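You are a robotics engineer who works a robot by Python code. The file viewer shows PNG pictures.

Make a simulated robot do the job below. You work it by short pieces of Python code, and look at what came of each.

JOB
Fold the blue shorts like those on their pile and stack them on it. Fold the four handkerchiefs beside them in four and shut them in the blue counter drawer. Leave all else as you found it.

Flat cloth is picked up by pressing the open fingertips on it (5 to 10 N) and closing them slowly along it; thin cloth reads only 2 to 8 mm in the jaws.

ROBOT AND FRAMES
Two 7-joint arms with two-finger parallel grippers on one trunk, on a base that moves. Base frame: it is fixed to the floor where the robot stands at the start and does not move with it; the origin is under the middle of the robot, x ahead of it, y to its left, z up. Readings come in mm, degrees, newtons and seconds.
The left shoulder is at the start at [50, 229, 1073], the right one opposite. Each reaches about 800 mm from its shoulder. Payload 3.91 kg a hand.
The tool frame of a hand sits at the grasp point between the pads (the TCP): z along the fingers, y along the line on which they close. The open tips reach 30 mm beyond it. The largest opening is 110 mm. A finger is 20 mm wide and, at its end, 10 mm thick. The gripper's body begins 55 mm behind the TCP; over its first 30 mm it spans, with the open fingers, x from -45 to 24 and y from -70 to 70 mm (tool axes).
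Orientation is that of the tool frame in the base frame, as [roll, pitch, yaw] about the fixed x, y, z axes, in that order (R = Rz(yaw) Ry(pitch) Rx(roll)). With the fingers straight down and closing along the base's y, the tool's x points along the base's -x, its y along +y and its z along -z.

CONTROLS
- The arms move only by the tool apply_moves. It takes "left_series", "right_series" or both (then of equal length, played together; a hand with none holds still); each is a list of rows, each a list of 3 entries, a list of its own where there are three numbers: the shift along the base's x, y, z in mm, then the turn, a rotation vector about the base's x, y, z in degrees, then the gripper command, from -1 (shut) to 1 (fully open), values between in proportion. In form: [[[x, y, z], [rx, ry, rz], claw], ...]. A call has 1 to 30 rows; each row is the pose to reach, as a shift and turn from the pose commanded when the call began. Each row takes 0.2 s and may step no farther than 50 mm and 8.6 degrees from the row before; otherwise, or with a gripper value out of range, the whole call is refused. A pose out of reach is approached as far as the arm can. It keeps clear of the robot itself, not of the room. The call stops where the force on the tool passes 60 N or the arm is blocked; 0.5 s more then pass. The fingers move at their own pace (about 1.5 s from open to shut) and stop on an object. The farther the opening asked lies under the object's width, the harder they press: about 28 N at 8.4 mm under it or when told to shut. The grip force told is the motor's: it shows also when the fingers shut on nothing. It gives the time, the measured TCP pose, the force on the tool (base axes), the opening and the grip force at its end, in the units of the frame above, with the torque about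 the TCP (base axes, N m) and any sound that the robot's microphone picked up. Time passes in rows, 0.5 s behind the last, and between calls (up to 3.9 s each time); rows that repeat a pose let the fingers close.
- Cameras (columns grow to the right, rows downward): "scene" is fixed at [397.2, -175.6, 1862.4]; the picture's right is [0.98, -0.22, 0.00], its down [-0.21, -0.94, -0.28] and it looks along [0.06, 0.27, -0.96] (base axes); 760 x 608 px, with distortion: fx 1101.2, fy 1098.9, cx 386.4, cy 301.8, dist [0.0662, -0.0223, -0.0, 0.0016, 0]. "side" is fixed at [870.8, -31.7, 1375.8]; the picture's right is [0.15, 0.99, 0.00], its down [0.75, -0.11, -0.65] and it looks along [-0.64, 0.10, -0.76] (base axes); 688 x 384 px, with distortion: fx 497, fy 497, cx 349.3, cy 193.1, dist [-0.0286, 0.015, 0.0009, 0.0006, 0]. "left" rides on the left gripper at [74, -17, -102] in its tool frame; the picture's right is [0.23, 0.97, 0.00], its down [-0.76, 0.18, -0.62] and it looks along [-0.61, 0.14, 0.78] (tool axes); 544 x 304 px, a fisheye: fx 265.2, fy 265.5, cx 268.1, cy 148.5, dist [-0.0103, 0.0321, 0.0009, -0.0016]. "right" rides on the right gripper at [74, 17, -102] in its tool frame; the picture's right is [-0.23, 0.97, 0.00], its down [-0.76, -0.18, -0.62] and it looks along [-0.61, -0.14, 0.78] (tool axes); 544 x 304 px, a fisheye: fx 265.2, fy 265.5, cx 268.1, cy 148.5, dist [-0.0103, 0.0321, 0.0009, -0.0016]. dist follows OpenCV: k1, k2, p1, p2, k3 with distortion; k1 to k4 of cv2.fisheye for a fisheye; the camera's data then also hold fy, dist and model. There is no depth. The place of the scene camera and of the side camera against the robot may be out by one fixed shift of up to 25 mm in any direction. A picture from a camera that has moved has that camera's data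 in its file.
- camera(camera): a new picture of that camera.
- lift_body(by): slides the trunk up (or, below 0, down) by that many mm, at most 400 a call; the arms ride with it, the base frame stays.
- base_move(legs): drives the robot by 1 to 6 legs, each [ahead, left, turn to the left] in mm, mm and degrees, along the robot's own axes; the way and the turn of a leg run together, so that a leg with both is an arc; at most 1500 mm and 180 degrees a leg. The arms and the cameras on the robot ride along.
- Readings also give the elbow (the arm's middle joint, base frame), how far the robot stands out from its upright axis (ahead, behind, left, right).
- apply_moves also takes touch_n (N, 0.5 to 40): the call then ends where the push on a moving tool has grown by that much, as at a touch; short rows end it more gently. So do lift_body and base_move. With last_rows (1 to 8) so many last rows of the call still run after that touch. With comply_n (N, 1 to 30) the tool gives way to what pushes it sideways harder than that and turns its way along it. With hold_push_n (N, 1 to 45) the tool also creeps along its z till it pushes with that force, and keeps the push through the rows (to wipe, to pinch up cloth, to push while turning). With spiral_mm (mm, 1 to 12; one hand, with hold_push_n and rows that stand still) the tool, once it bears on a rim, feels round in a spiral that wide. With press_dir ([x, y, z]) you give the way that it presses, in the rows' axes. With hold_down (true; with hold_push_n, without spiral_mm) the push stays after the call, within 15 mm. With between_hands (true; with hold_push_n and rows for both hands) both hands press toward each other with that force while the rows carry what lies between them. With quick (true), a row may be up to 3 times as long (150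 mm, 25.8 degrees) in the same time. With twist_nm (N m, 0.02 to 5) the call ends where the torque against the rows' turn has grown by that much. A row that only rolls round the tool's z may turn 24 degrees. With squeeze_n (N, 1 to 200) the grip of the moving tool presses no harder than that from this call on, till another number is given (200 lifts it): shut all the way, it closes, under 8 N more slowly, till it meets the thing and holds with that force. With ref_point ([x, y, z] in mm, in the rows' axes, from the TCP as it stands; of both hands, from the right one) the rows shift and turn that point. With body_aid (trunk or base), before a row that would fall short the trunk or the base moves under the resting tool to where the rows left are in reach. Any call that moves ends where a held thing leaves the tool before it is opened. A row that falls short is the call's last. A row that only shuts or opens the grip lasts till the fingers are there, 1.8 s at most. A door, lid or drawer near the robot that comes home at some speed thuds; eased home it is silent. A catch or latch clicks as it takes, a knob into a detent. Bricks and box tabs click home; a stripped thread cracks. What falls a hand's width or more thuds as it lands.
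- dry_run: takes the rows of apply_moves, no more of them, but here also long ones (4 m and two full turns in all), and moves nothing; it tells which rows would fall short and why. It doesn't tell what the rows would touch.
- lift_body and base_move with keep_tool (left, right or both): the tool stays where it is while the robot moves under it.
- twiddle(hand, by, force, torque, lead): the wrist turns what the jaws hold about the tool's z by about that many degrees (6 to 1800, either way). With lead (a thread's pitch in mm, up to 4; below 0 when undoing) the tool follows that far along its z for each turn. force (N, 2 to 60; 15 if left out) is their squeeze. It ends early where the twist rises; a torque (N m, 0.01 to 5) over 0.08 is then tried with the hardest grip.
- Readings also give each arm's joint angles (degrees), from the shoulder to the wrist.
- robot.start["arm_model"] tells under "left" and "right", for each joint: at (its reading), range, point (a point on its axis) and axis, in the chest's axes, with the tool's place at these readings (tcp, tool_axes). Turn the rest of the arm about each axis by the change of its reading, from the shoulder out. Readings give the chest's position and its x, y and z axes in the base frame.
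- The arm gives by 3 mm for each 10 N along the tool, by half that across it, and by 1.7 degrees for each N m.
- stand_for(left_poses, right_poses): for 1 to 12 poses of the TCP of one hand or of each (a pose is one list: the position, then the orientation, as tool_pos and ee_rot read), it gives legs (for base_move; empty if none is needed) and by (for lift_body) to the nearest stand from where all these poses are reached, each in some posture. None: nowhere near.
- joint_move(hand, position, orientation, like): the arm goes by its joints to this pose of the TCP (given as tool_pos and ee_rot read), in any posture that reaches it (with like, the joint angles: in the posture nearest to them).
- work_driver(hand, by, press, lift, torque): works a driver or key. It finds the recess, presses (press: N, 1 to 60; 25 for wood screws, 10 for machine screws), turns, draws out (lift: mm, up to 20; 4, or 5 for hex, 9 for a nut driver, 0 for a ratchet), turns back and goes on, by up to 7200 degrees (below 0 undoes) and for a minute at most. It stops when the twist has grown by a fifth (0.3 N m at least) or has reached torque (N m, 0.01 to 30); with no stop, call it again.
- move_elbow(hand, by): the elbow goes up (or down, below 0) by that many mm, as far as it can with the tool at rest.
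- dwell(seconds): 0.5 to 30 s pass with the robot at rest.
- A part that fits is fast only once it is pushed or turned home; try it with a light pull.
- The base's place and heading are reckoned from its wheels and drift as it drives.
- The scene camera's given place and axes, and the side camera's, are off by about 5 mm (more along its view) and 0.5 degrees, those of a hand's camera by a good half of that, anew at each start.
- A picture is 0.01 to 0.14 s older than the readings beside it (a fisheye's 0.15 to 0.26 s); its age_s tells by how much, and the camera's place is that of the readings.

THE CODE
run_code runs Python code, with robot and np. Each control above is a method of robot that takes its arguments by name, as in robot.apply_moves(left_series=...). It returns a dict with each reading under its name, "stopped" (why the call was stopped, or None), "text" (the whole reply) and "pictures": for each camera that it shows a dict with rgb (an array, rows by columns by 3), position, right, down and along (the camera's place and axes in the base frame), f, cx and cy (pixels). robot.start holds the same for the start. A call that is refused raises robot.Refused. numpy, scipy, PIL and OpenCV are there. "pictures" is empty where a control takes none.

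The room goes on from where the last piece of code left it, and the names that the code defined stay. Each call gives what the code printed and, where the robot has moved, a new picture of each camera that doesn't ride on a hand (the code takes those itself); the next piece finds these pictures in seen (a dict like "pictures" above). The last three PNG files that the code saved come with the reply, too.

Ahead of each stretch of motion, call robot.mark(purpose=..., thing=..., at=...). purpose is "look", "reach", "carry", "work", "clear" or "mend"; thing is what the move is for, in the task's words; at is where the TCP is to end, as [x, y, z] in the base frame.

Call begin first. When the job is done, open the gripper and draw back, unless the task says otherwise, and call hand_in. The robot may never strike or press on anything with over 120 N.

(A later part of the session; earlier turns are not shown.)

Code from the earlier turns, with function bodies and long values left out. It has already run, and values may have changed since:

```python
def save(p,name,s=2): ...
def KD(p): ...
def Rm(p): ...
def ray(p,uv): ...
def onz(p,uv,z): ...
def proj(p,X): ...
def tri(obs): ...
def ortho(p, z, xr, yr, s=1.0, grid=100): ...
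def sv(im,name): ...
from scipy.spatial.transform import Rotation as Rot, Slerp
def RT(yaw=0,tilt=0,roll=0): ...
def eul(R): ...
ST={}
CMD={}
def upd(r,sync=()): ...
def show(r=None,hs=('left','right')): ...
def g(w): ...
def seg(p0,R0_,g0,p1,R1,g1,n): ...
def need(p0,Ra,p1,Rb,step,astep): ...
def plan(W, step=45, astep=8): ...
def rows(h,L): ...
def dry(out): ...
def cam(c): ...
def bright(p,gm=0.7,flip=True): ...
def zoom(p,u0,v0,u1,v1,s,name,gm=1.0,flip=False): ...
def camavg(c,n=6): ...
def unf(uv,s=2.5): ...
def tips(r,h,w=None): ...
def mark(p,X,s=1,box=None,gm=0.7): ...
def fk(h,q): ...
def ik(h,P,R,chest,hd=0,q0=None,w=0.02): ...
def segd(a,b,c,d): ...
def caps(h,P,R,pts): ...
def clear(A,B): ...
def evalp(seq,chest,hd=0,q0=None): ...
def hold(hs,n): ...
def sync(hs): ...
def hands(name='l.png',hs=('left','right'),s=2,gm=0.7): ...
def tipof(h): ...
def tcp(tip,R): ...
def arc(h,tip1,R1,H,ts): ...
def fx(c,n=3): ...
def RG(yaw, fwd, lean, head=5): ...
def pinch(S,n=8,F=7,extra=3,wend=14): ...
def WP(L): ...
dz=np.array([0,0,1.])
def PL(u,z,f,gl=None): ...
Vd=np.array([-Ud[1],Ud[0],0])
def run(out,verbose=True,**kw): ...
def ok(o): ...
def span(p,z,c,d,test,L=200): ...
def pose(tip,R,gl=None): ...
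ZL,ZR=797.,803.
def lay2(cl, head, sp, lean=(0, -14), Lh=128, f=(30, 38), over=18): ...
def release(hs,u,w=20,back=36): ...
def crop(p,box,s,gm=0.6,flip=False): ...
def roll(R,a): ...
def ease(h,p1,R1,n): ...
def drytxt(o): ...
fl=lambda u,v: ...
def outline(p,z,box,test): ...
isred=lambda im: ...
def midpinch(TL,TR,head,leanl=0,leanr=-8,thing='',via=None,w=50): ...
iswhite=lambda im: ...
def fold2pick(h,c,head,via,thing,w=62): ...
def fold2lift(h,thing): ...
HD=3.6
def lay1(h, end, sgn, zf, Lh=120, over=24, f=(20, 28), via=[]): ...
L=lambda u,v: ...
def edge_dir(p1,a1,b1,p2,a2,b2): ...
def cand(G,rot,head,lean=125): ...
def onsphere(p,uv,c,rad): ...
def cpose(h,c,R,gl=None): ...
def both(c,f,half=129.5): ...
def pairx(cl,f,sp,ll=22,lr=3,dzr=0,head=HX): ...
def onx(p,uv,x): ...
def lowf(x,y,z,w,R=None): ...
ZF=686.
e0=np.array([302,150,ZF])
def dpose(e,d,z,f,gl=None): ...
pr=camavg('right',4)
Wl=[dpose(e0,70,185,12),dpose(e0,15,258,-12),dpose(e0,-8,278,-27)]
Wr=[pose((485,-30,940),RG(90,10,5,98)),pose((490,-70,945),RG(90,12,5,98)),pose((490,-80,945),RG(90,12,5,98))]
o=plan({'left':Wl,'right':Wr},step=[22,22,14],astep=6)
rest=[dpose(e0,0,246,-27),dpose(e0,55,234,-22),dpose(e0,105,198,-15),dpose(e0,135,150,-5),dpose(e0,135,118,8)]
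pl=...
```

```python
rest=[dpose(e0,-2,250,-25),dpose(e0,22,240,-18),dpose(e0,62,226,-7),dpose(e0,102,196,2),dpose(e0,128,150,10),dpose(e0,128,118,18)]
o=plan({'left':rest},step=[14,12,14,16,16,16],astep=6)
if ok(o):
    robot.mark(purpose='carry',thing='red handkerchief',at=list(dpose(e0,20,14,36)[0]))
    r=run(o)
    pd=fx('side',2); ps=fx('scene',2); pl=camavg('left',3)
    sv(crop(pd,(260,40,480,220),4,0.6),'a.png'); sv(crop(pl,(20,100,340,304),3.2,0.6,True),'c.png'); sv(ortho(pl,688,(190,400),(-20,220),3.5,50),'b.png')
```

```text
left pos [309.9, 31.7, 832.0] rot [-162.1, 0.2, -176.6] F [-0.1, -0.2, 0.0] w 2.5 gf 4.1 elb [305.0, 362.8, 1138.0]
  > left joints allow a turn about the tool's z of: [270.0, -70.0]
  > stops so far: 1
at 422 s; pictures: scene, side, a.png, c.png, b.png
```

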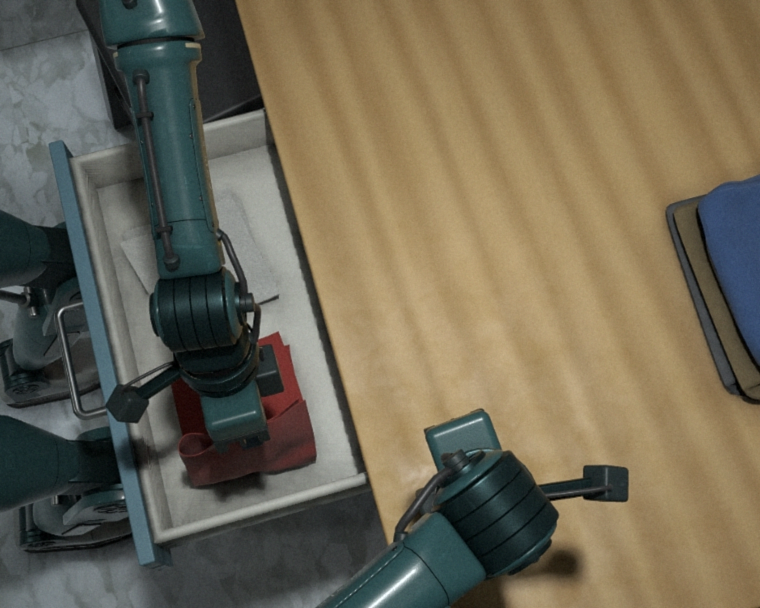

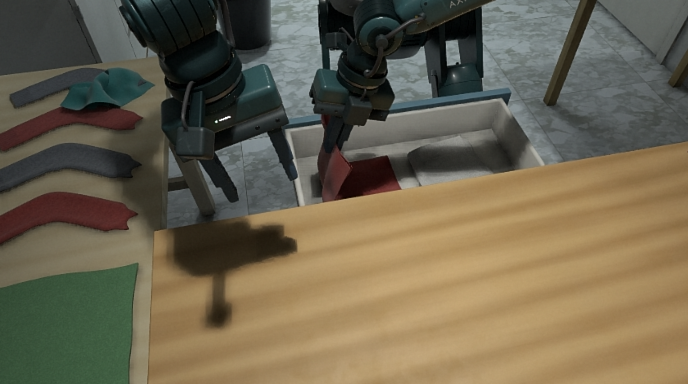

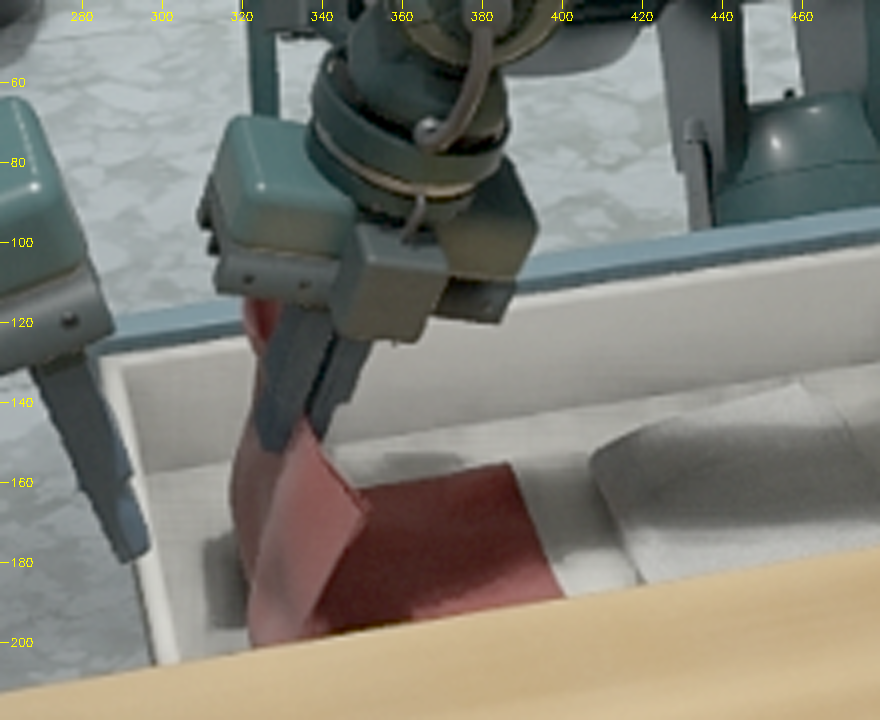

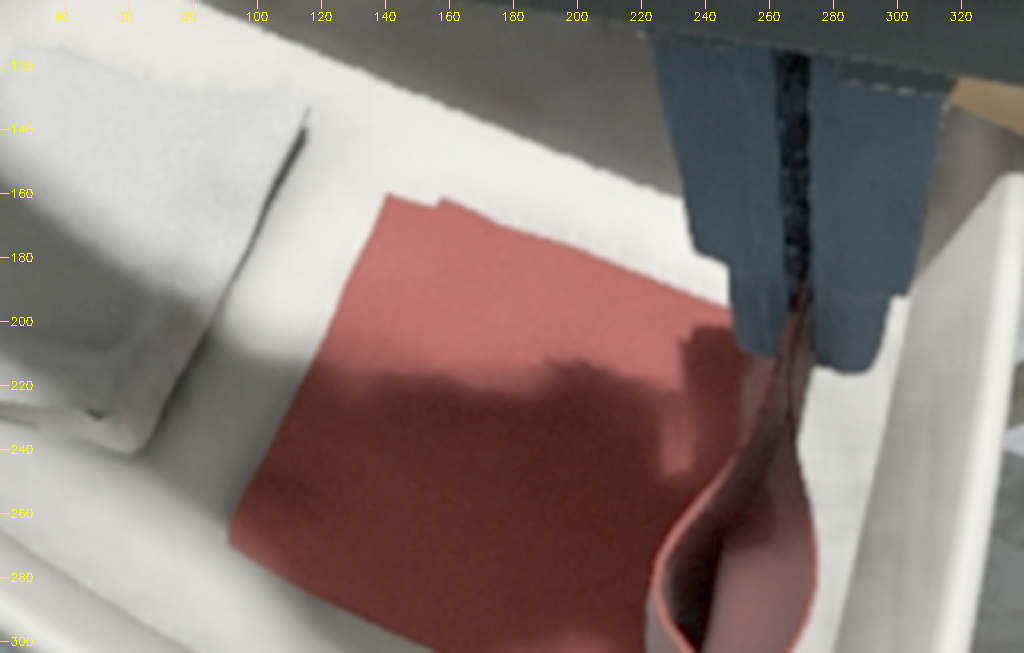

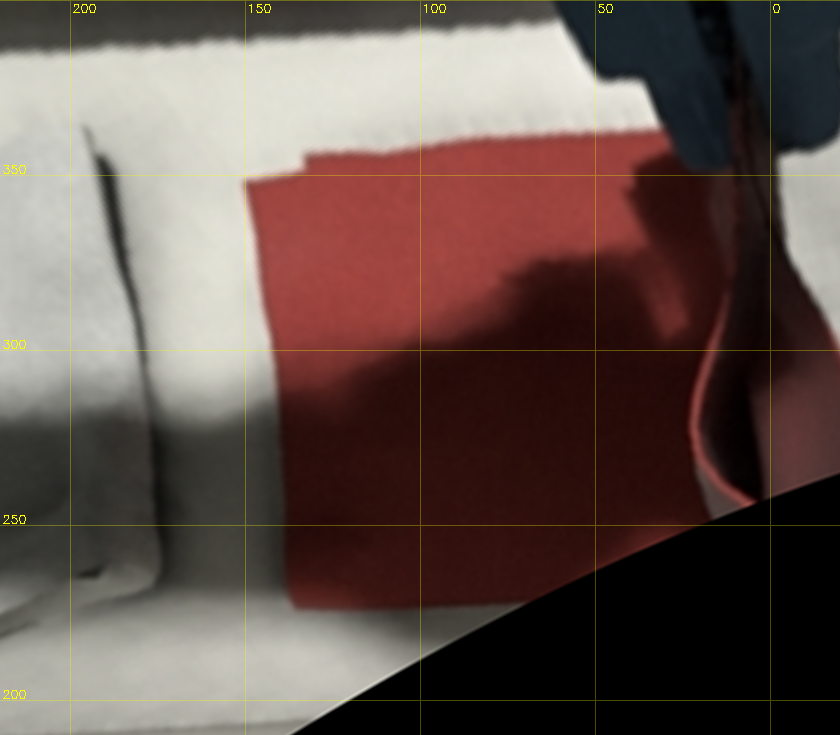

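```python
e2=np.array([293,118,ZF])
Wl=[dpose(e2,78,96,26),dpose(e2,44,66,31),dpose(e2,14,36,35),dpose(e2,0,16,37)]
o=plan({'left':Wl},step=[14,15,13,10])
if ok(o):
    robot.mark(purpose='work',thing='red handkerchief',at=list(Wl[-1][0]))
    r=run(o)
    pd=fx('side',2); ps=fx('scene',2); pl=camavg('left',3)
    sv(crop(pd,(280,100,460,220),5,0.6),'a.png'); sv(crop(pl,(100,100,480,304),2.8,0.6,True),'c.png'); sv(ortho(ps,694,(190,400),(-40,220),3.5,50),'b.png')
```

```text
left pos [292.6, 136.2, 725.1] rot [-143.1, -0.1, -176.6] F [0.0, -0.4, 0.0] w 2.5 gf 4.0 elb [305.9, 494.0, 1051.2]
  > left joints allow a turn about the tool's z of: [360.0, -120.0]
  > stops so far: 1
at 425 s; pictures: scene, side, a.png, c.png, b.png
```

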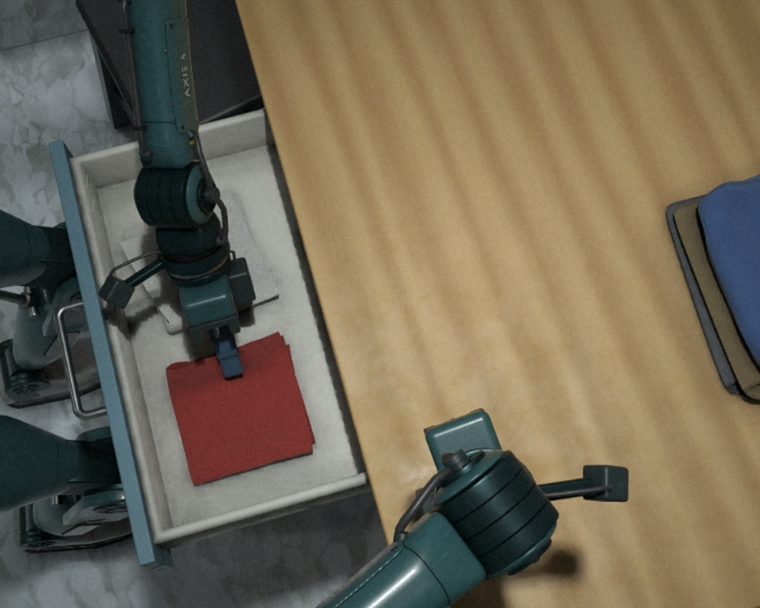

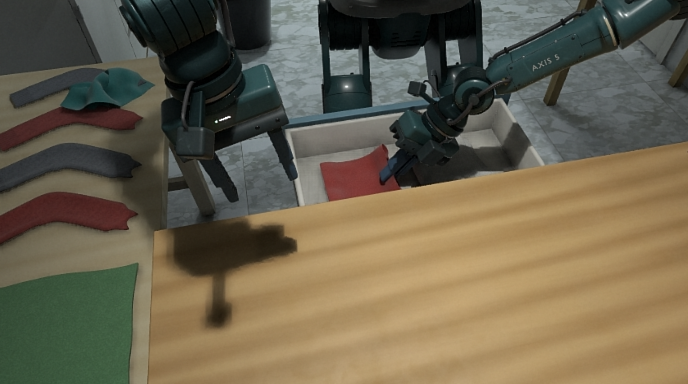

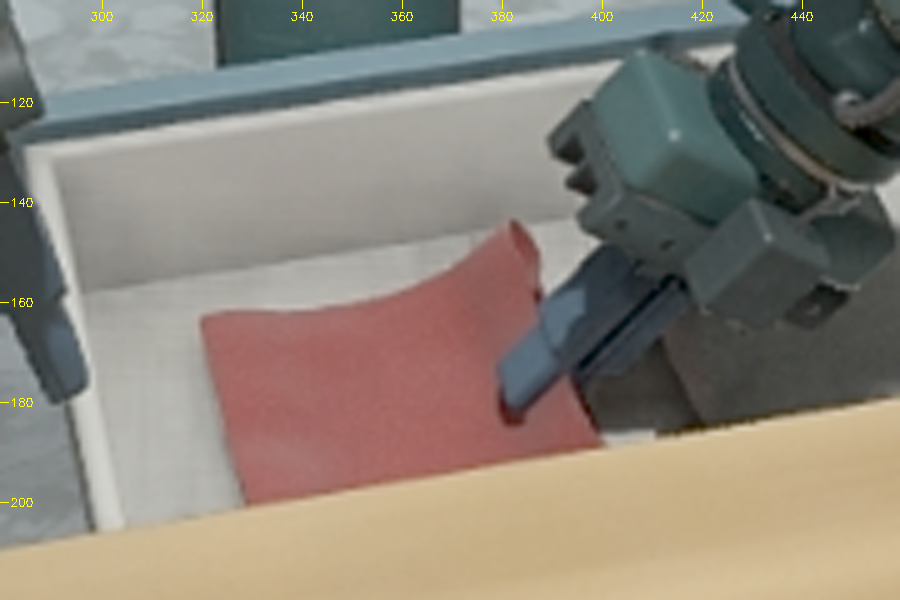

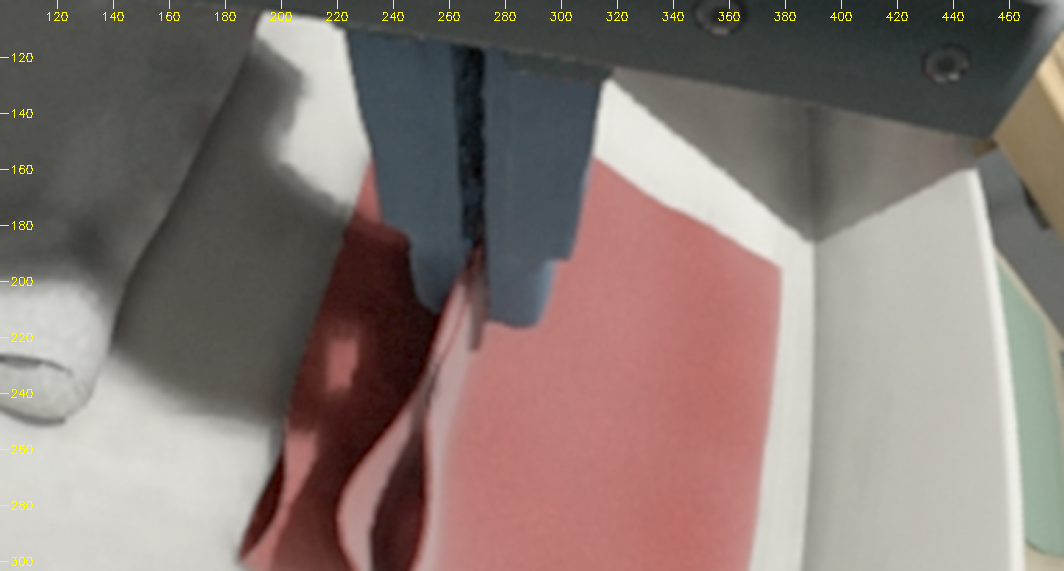

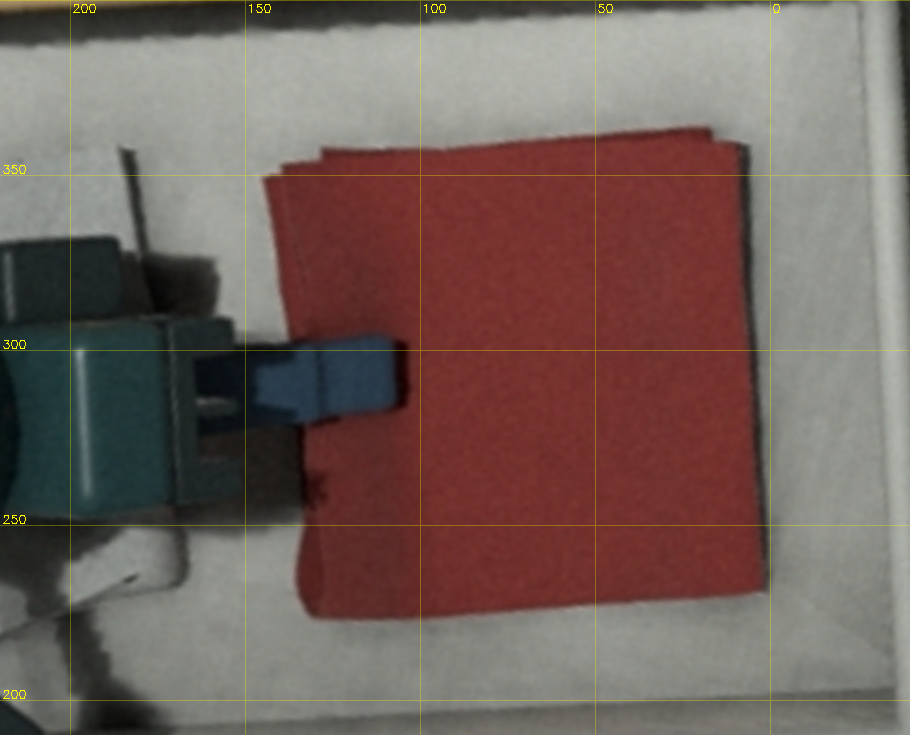

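```python
robot.mark(purpose='clear',thing='red handkerchief',at=list(CMD['left'][0]+Vd*30+dz*15))
r=run(release(('left',),-Vd,w=14,back=27),verbose=False)
Rd=RG(-90,0,0,4)
Wl=[pose((292,175,800),RT(HD,0,-30),g(30)),pose((370,380,900),RT(-40,0,-15),g(80)),pose((515,590,885),Rd,g(105))]
o=plan({'left':Wl},step=[28,40,40])
if ok(o):
    robot.mark(purpose='reach',thing='pink handkerchief',at=[528,610,830])
    r=run(o)
    ps=fx('scene',3); pl=camavg('left',3)
    sv(ortho(ps,694,(170,420),(-60,380),2.4,50),'b.png'); sv(ortho(pl,ZL,(340,720),(500,800),2.4,50),'c.png')
```

```text
left pos [515.3, 591.1, 914.5] rot [-179.6, 0.1, 93.9] F [-0.2, -0.2, -0.2] w 105.6 gf 0.1 elb [233.9, 665.0, 1175.9]
  > left joints allow a turn about the tool's z of: [100.0, -240.0]
  > stops so far: 1
at 430 s; pictures: scene, side, b.png, c.png
```

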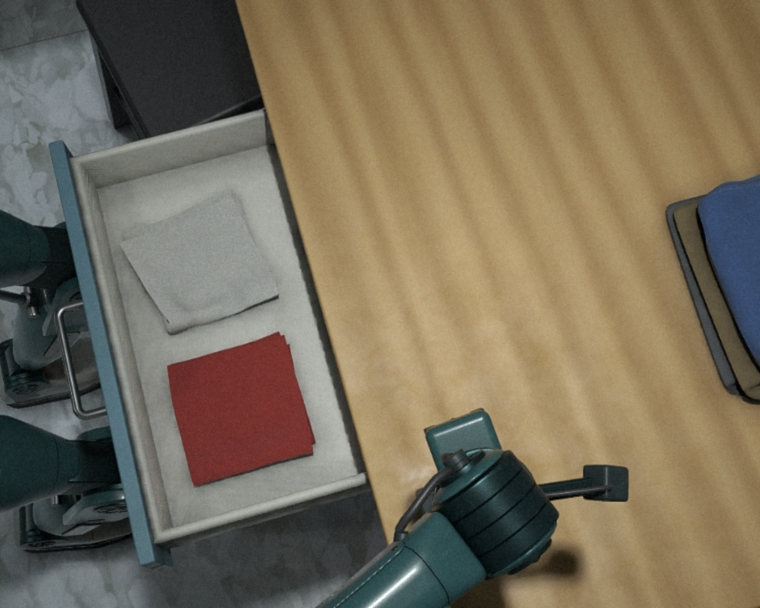

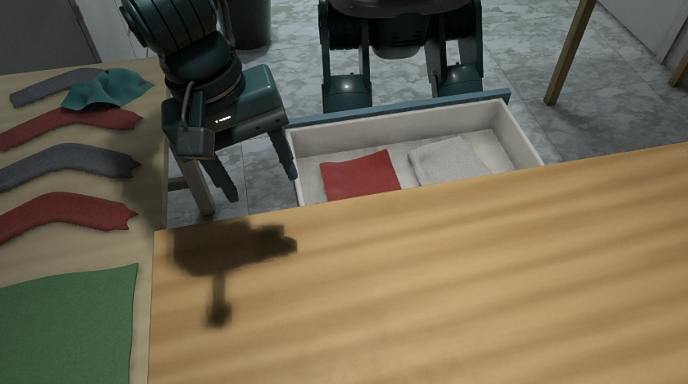

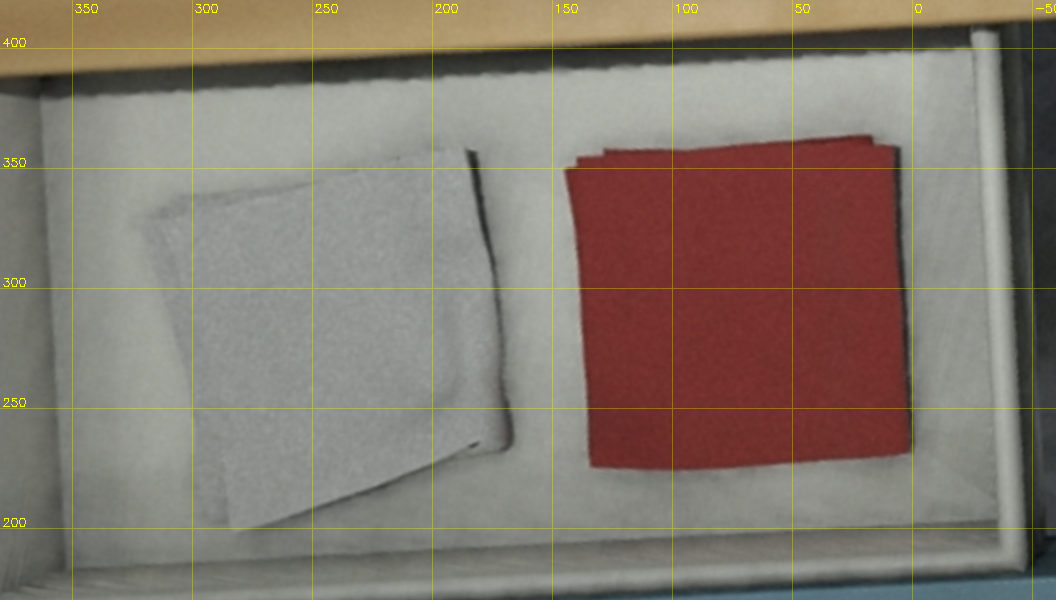

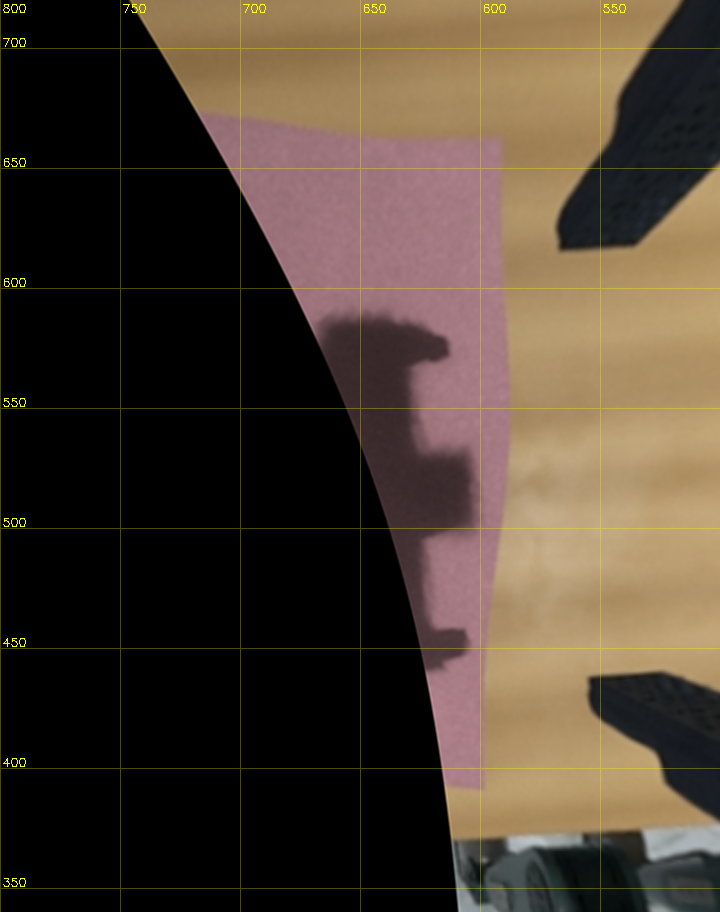

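```python
Rd=RG(-90,0,14,-1); T=np.array([527,610,ZL+2.])
robot.mark(purpose='reach',thing='pink handkerchief',at=list(tcp(T,Rd)))
r=run(plan({'left':[pose(T+dz*28,Rd,g(105)),pose(T+dz*8,Rd)]},step=[25,11]),verbose=False)
r=run(hold(('left',),4),verbose=False,hold_push_n=4,press_dir=[0,0,-1]); sync(('left',)); print('pressed',r['left_tool_pos'],r['left_force'],r['left_moment'])
p,R=CMD['left']; D=np.array([6,-440,0.])
ts=(1-np.cos(np.pi*np.arange(1,23)/22))/2*0.5+np.arange(1,23)/22*0.5
o={'left':[(p+D*t,Rot.from_euler('z',4.5*t,degrees=True)*R,g(105)) for t in ts]}
if ok(o):
    robot.mark(purpose='carry',thing='pink handkerchief',at=list(p+D))
    r=run(o,hold_push_n=4,press_dir=[0,0,-1]); sync(('left',)); print(r['left_moment'])
    ps=fx('scene',3); pd=fx('side',3); H=hands('c.png',s=1.6)
    sv(ortho(ps,802,(340,720),(100,500),2.2,50),'b.png')
```

```text
pressed [527.9, 617.9, 829.2] [-0.1, 0.0, 1.1] [0.01, 0.05, 0.02]
left pos [534.0, 178.0, 828.6] rot [179.9, 14.2, 93.5] F [0.2, 0.3, 2.8] w 105.6 gf 0.0 elb [313.0, 419.0, 1083.0]
  > left joints allow a turn about the tool's z of: [120.0, -220.0]
  > stops so far: 1
[0.06, -0.01, 0.02]
at 438 s; pictures: scene, side, c.png, b.png
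```

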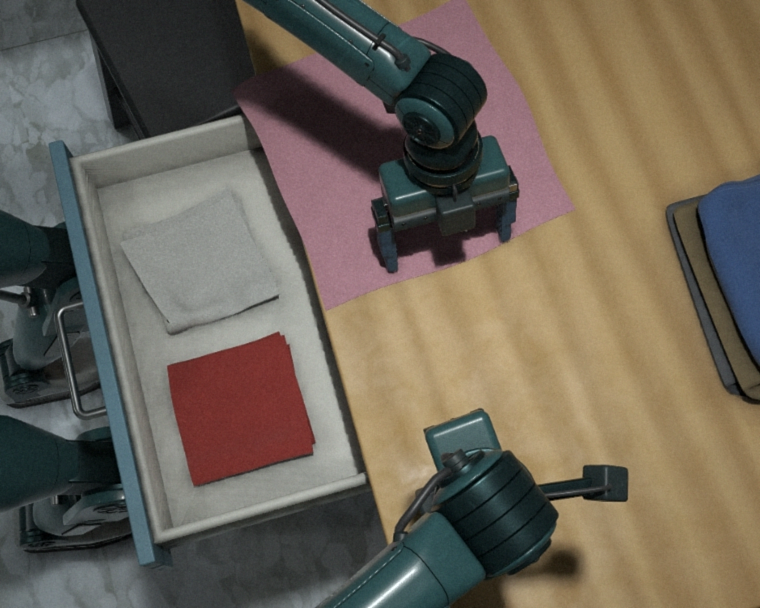

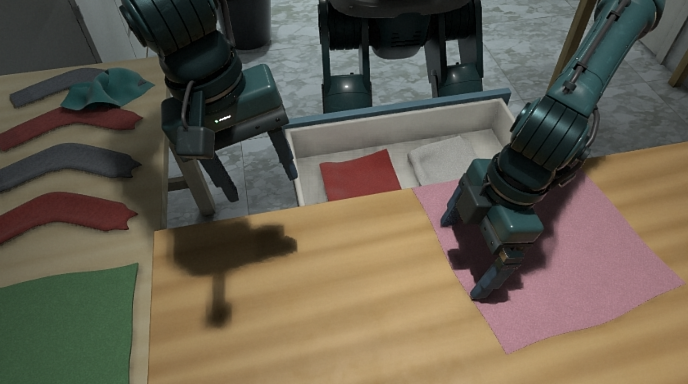

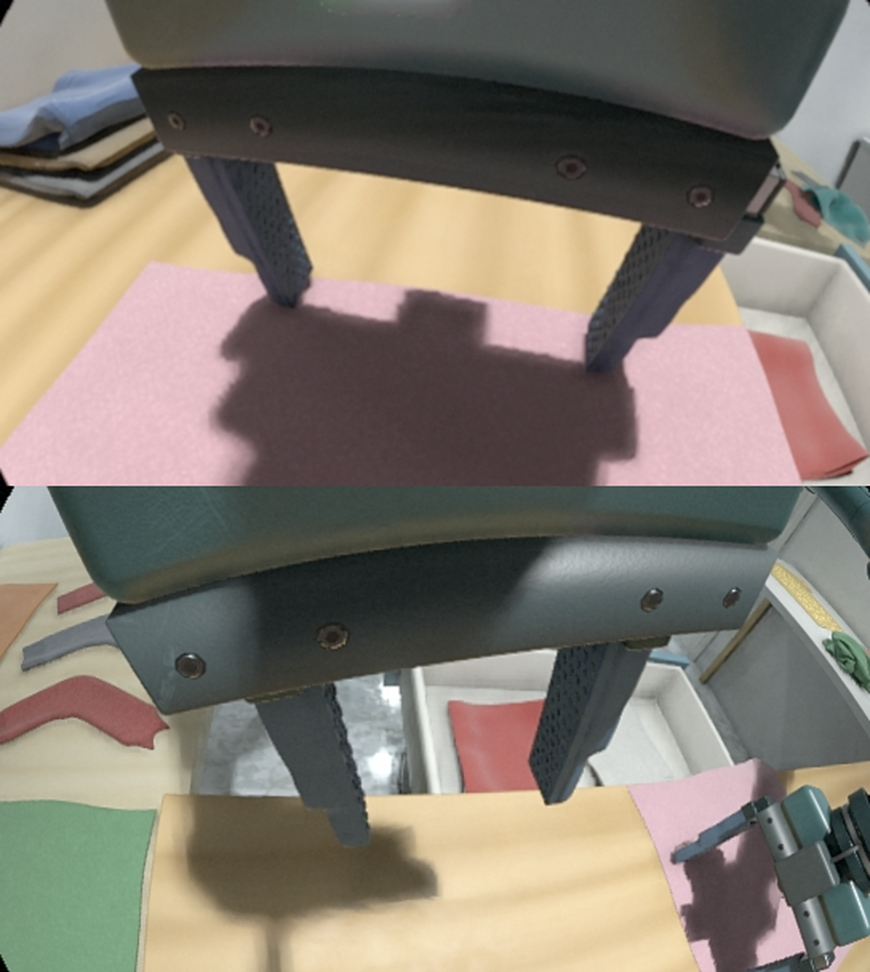

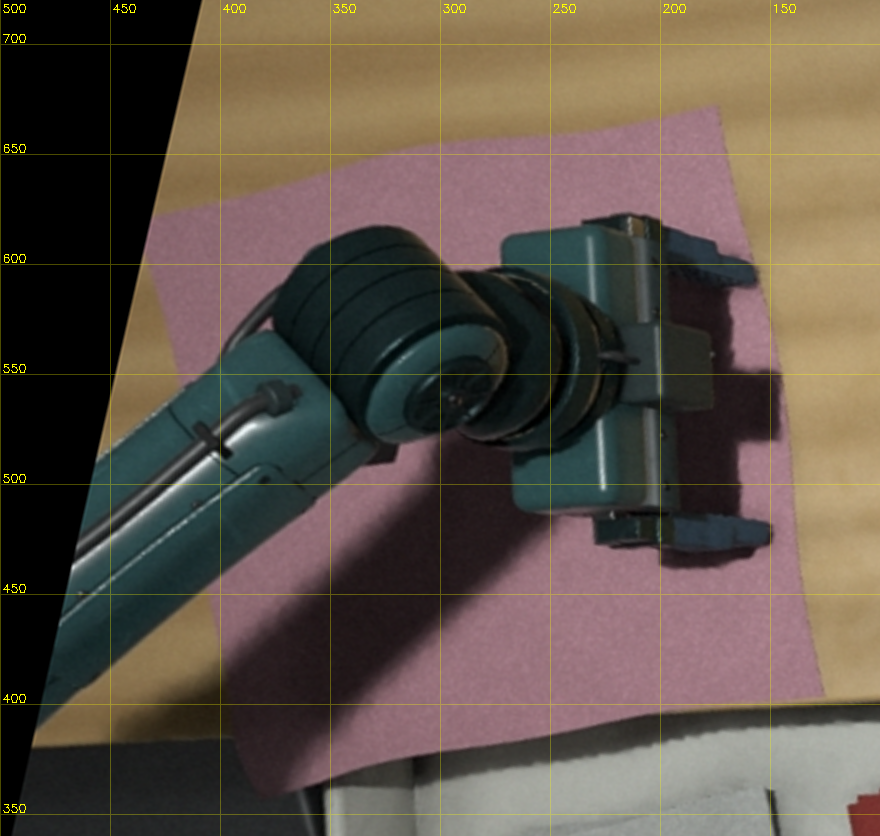

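```python
t=tipof('left')
Wl=[pose(t+dz*30,CMD['left'][1],g(90)),pose((600,300,880),RG(-90,0,-16,-72),g(50))]
Wr=[pose((470,-20,930),RG(90,8,8,99),g(50)),pose((405,235,885),RG(-90,0,-14,-80),g(50))]
o=plan({'left':Wl,'right':Wr},step=[25,32])
evalp([{'left':w[:2],'right':v[:2]} for w,v in zip(Wl+[pose((623,300,800),RG(-90,0,-18,-80))],Wr+[pose((411,262,803),RG(-90,0,-14,-80))])],np.array(ST['chest position']),0,{h:np.array(ST[h+'_joint angles']) for h in('left','right')})
print(drytxt(o))
for n,uv in dict(NR=(415,189),FR=(506,353),FL=(685,282)).items(): print(n,onz(pd,uv,802))
for n,uv in dict(NR=(326,309),FR=(574,210),FL=(466,0),NL=(235,92)).items(): print(n,onz(ps,uv,802))
sv(crop(pd,(400,150,688,370),3.5,0.7),'a.png')
```

```text
l e=   0 q=[  84   -2 -101   45  103  -68  -42] elb=[ 315  425 1099] r e=   0 q=[ 107   52 -112   95  -77   70   32] elb=[ 207 -235 1187]  clear 137
l e=   0 q=[  95    6 -110   53   91  -70 -114] elb=[ 317  472 1151] r e=   0 q=[ 102   13 -110  102  -96   68   80] elb=[ 308  -56 1192]  clear 40
l e=   0 q=[  85    2 -111   40   88  -61 -127] elb=[ 316  447 1097] r e=   0 q=[  93    6 -115   93 -103   63   82] elb=[ 318  -18 1141]  clear 34
every row is in reach
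NR [[407.4 130.7 802. ]]
FR [[669.5 176.4 802. ]]
FL [[614.7 439.4 802. ]]
NR [[404.5 126.7 802. ]]
FR [[671.1 173.3 802. ]]
FL [[622.  430.7 802. ]]
NL [[360.6 379.1 802. ]]
at 438 s; pictures: scene, side, a.png
```

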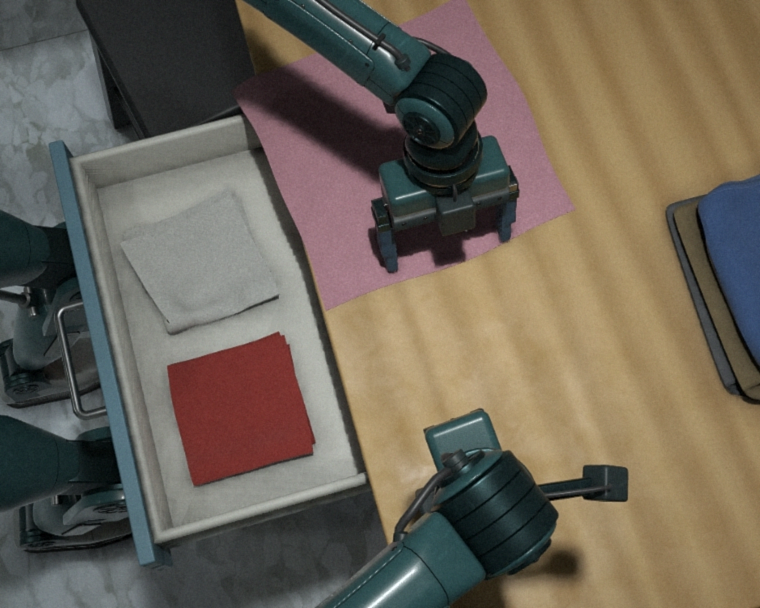

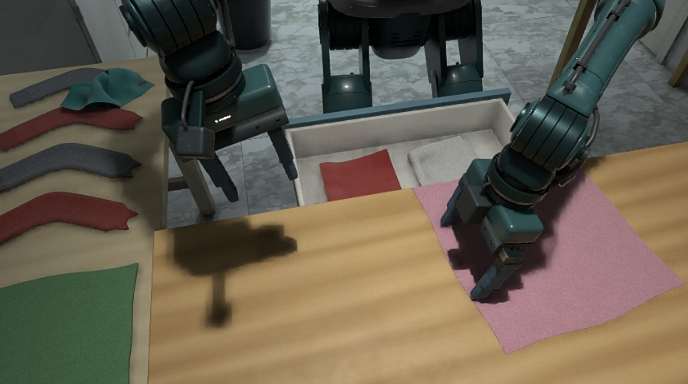

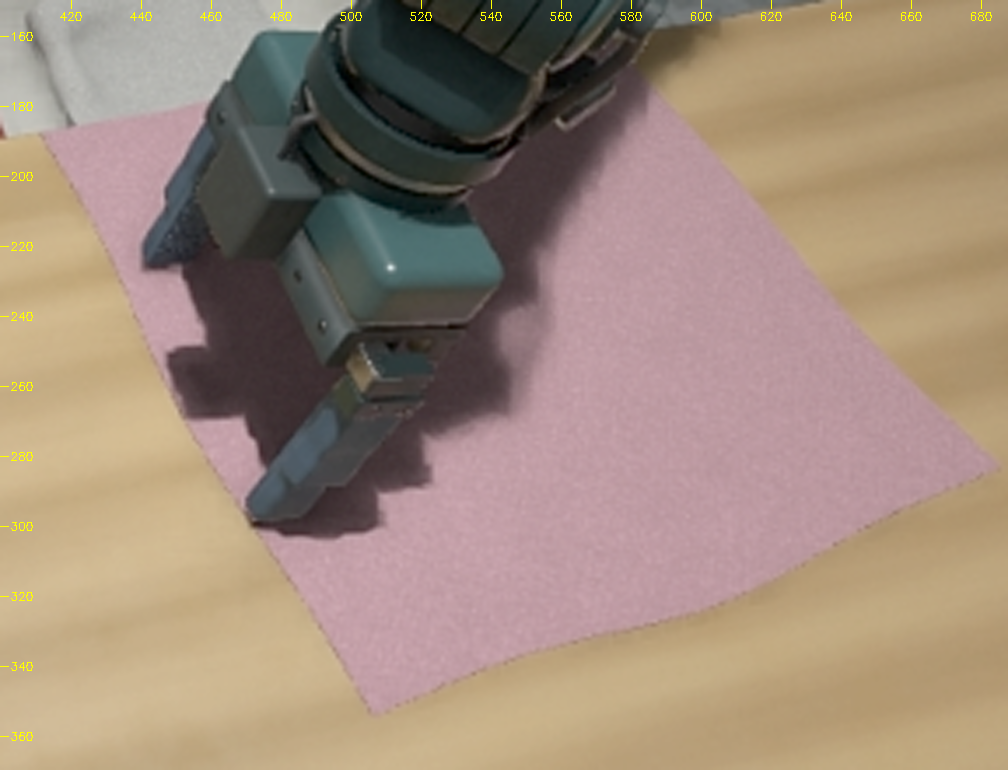

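```python
Wl=[pose(t+dz*30,CMD['left'][1],g(90)),pose((600,295,880),RG(-90,0,-12,-66),g(50))]
Wr=[pose((470,-20,930),RG(90,8,8,99),g(50)),pose((405,235,885),RG(-90,0,-18,-80),g(50))]
sp=midpinch((622,309.5),(412,264),-79.8,leanl=-14,leanr=-18,thing='pink handkerchief',via=(Wl,Wr),w=50); print(sp)
ps=fx('scene',2); pd=fx('side',2); H=hands('c.png',s=1.8); sv(crop(pd,(420,40,688,330),3,0.7),'a.png')
```

```text
pressed [614.8, 308.3, 829.3] [-0.5, -0.7, 8.1] [0.23, 0.03, 0.04] [402.8, 262.4, 835.1] [-0.9, -1.9, 8.3] [0.04, -0.03, 0.02]
left pos [615.3, 308.8, 829.2] rot [-179.9, -14.1, 10.3] F [-1.3, 1.0, 6.3] w 5.0 gf 3.2 elb [314.9, 438.8, 1087.0]
right pos [402.7, 262.9, 835.2] rot [-179.9, -18.5, 10.0] F [0.5, 0.2, 7.1] w 2.0 gf 28.1 elb [317.8, -13.8, 1151.9]
  > left joints allow a turn about the tool's z of: [30.0, -300.0]
  > right joints allow a turn about the tool's z of: [120.0, -260.0]
  > stops so far: 1
left pos [614.6, 307.9, 984.6] rot [-180.0, -13.9, 10.4] F [-0.2, -0.2, -0.2] w 2.0 gf 28.0 elb [316.0, 462.1, 1169.9]
right pos [402.9, 262.1, 991.8] rot [-179.9, -18.1, 10.1] F [-0.4, -0.6, -0.8] w 2.0 gf 28.3 elb [298.9, -39.0, 1236.1]
  > left joints allow a turn about the tool's z of: [40.0, -300.0]
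  > right joints allow a turn about the tool's z of: [90.0, -250.0]
  > stops so far: 1
215.72540950968826
at 454 s; pictures: scene, side, c.png, a.png
```

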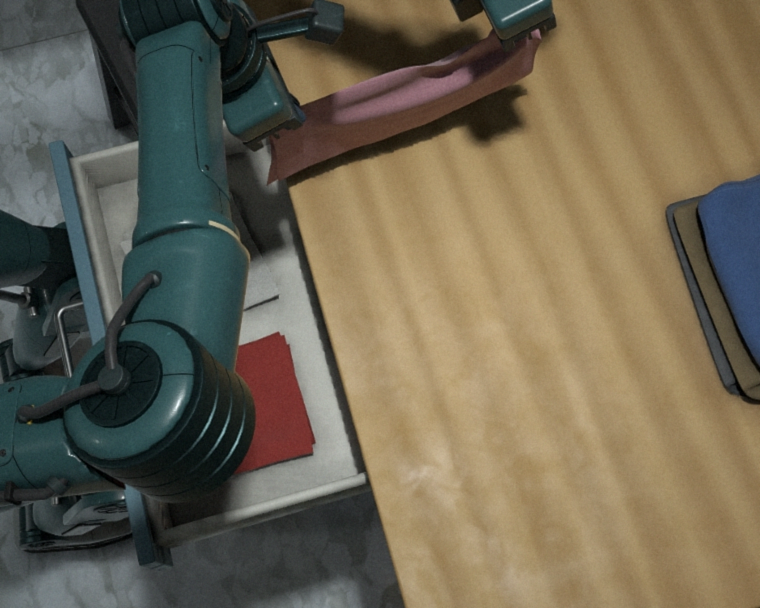

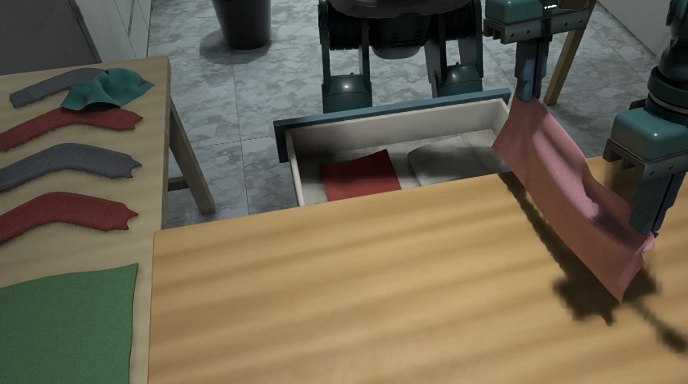

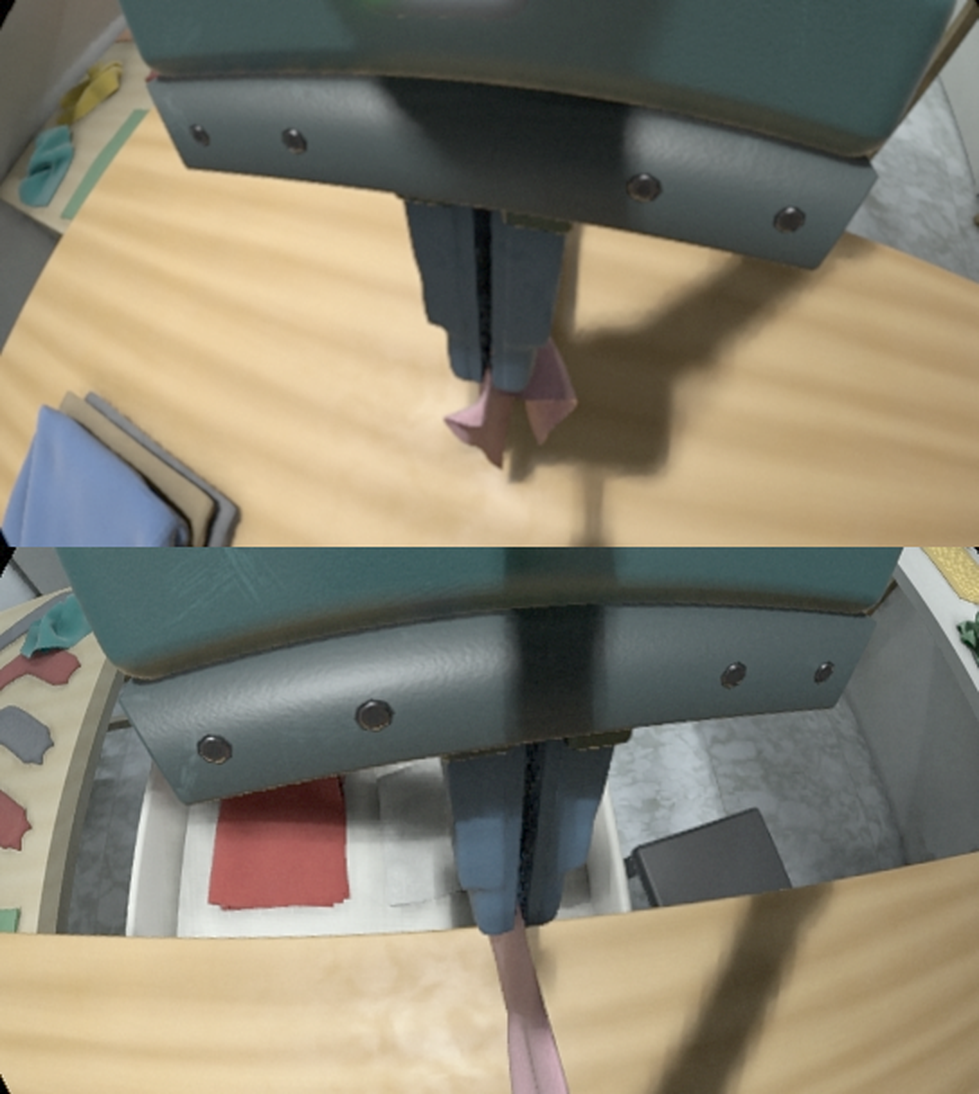

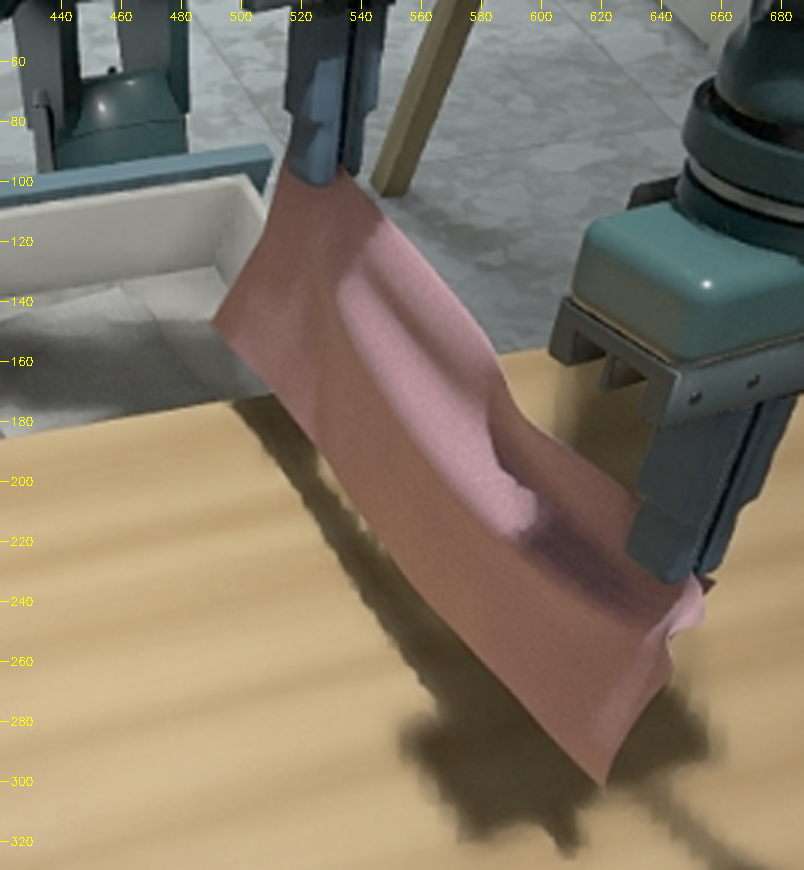

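```python
hd=-84.6; a=np.radians(hd); v=np.array([-np.sin(a),np.cos(a),0])
cr=np.array([390,275,0]); cl=cr+v*217.5
Wp,u=lay2(cl[:2],hd,217.5,lean=(-14,-18),Lh=126,over=28,f=(26,36))
evalp([{'left':w[:2],'right':q[:2]} for w,q in zip(Wp['left'],Wp['right'])],np.array(ST['chest position']),0,{h:np.array(ST[h+'_joint angles']) for h in('left','right')})
o=plan(Wp,step=[22,11,13,16,14,10]); print(len(o['left']))
if ok(o):
    robot.mark(purpose='work',thing='pink handkerchief',at=list(Wp['left'][-1][0]))
    r=run(o)
    ps=fx('scene',2); pd=fx('side',2); H=hands('c.png',s=1.8); sv(ortho(ps,803,(320,700),(80,400),2.4,50),'b.png')
```

```text
l e=   0 q=[  91   -7  -90   31  100  -63 -135] elb=[ 313  396 1137] r e=   0 q=[ 118   16 -117  111  -92   87   80] elb=[ 281  -69 1265]  clear 47
l e=   0 q=[  88   -4  -91   35   98  -60 -134] elb=[ 315  413 1121] r e=   0 q=[ 114   12 -119  109  -95   85   83] elb=[ 292  -52 1249]  clear 50
l e=   0 q=[  86    5  -93   47   97  -56 -133] elb=[ 318  464 1108] r e=   0 q=[ 109    4 -119  103  -95   85   87] elb=[ 304   -6 1226]  clear 53
l e=   0 q=[  80   15  -91   54   98  -50 -137] elb=[ 308  517 1080] r e=   0 q=[ 103   -9 -121   91  -95   88   87] elb=[ 306   62 1191]  clear 54
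l e=   0 q=[  74   22  -87   56  102  -46 -146] elb=[ 293  551 1052] r e=   0 q=[  96  -20 -124   77  -95   91   85] elb=[ 294  118 1153]  clear 46
l e=   0 q=[  72   23  -87   56  103  -46 -148] elb=[ 287  561 1045] r e=   0 q=[  89  -21 -120   71 -101   96   83] elb=[ 291  125 1120]  clear 41
28
left pos [597.0, 311.5, 826.8] rot [143.2, -11.5, 13.6] F [-0.7, -0.1, 0.5] w 2.0 gf 28.1 elb [287.0, 561.1, 1043.9]
right pos [379.6, 289.9, 832.6] rot [142.6, -14.6, 16.1] F [-0.8, -0.4, 0.2] w 2.0 gf 28.1 elb [290.9, 124.0, 1117.0]
  > left joints allow a turn about the tool's z of: [20.0, -340.0]
  > right joints allow a turn about the tool's z of: [90.0, -250.0]
  > stops so far: 1
at 460 s; pictures: scene, side, c.png, b.png
```

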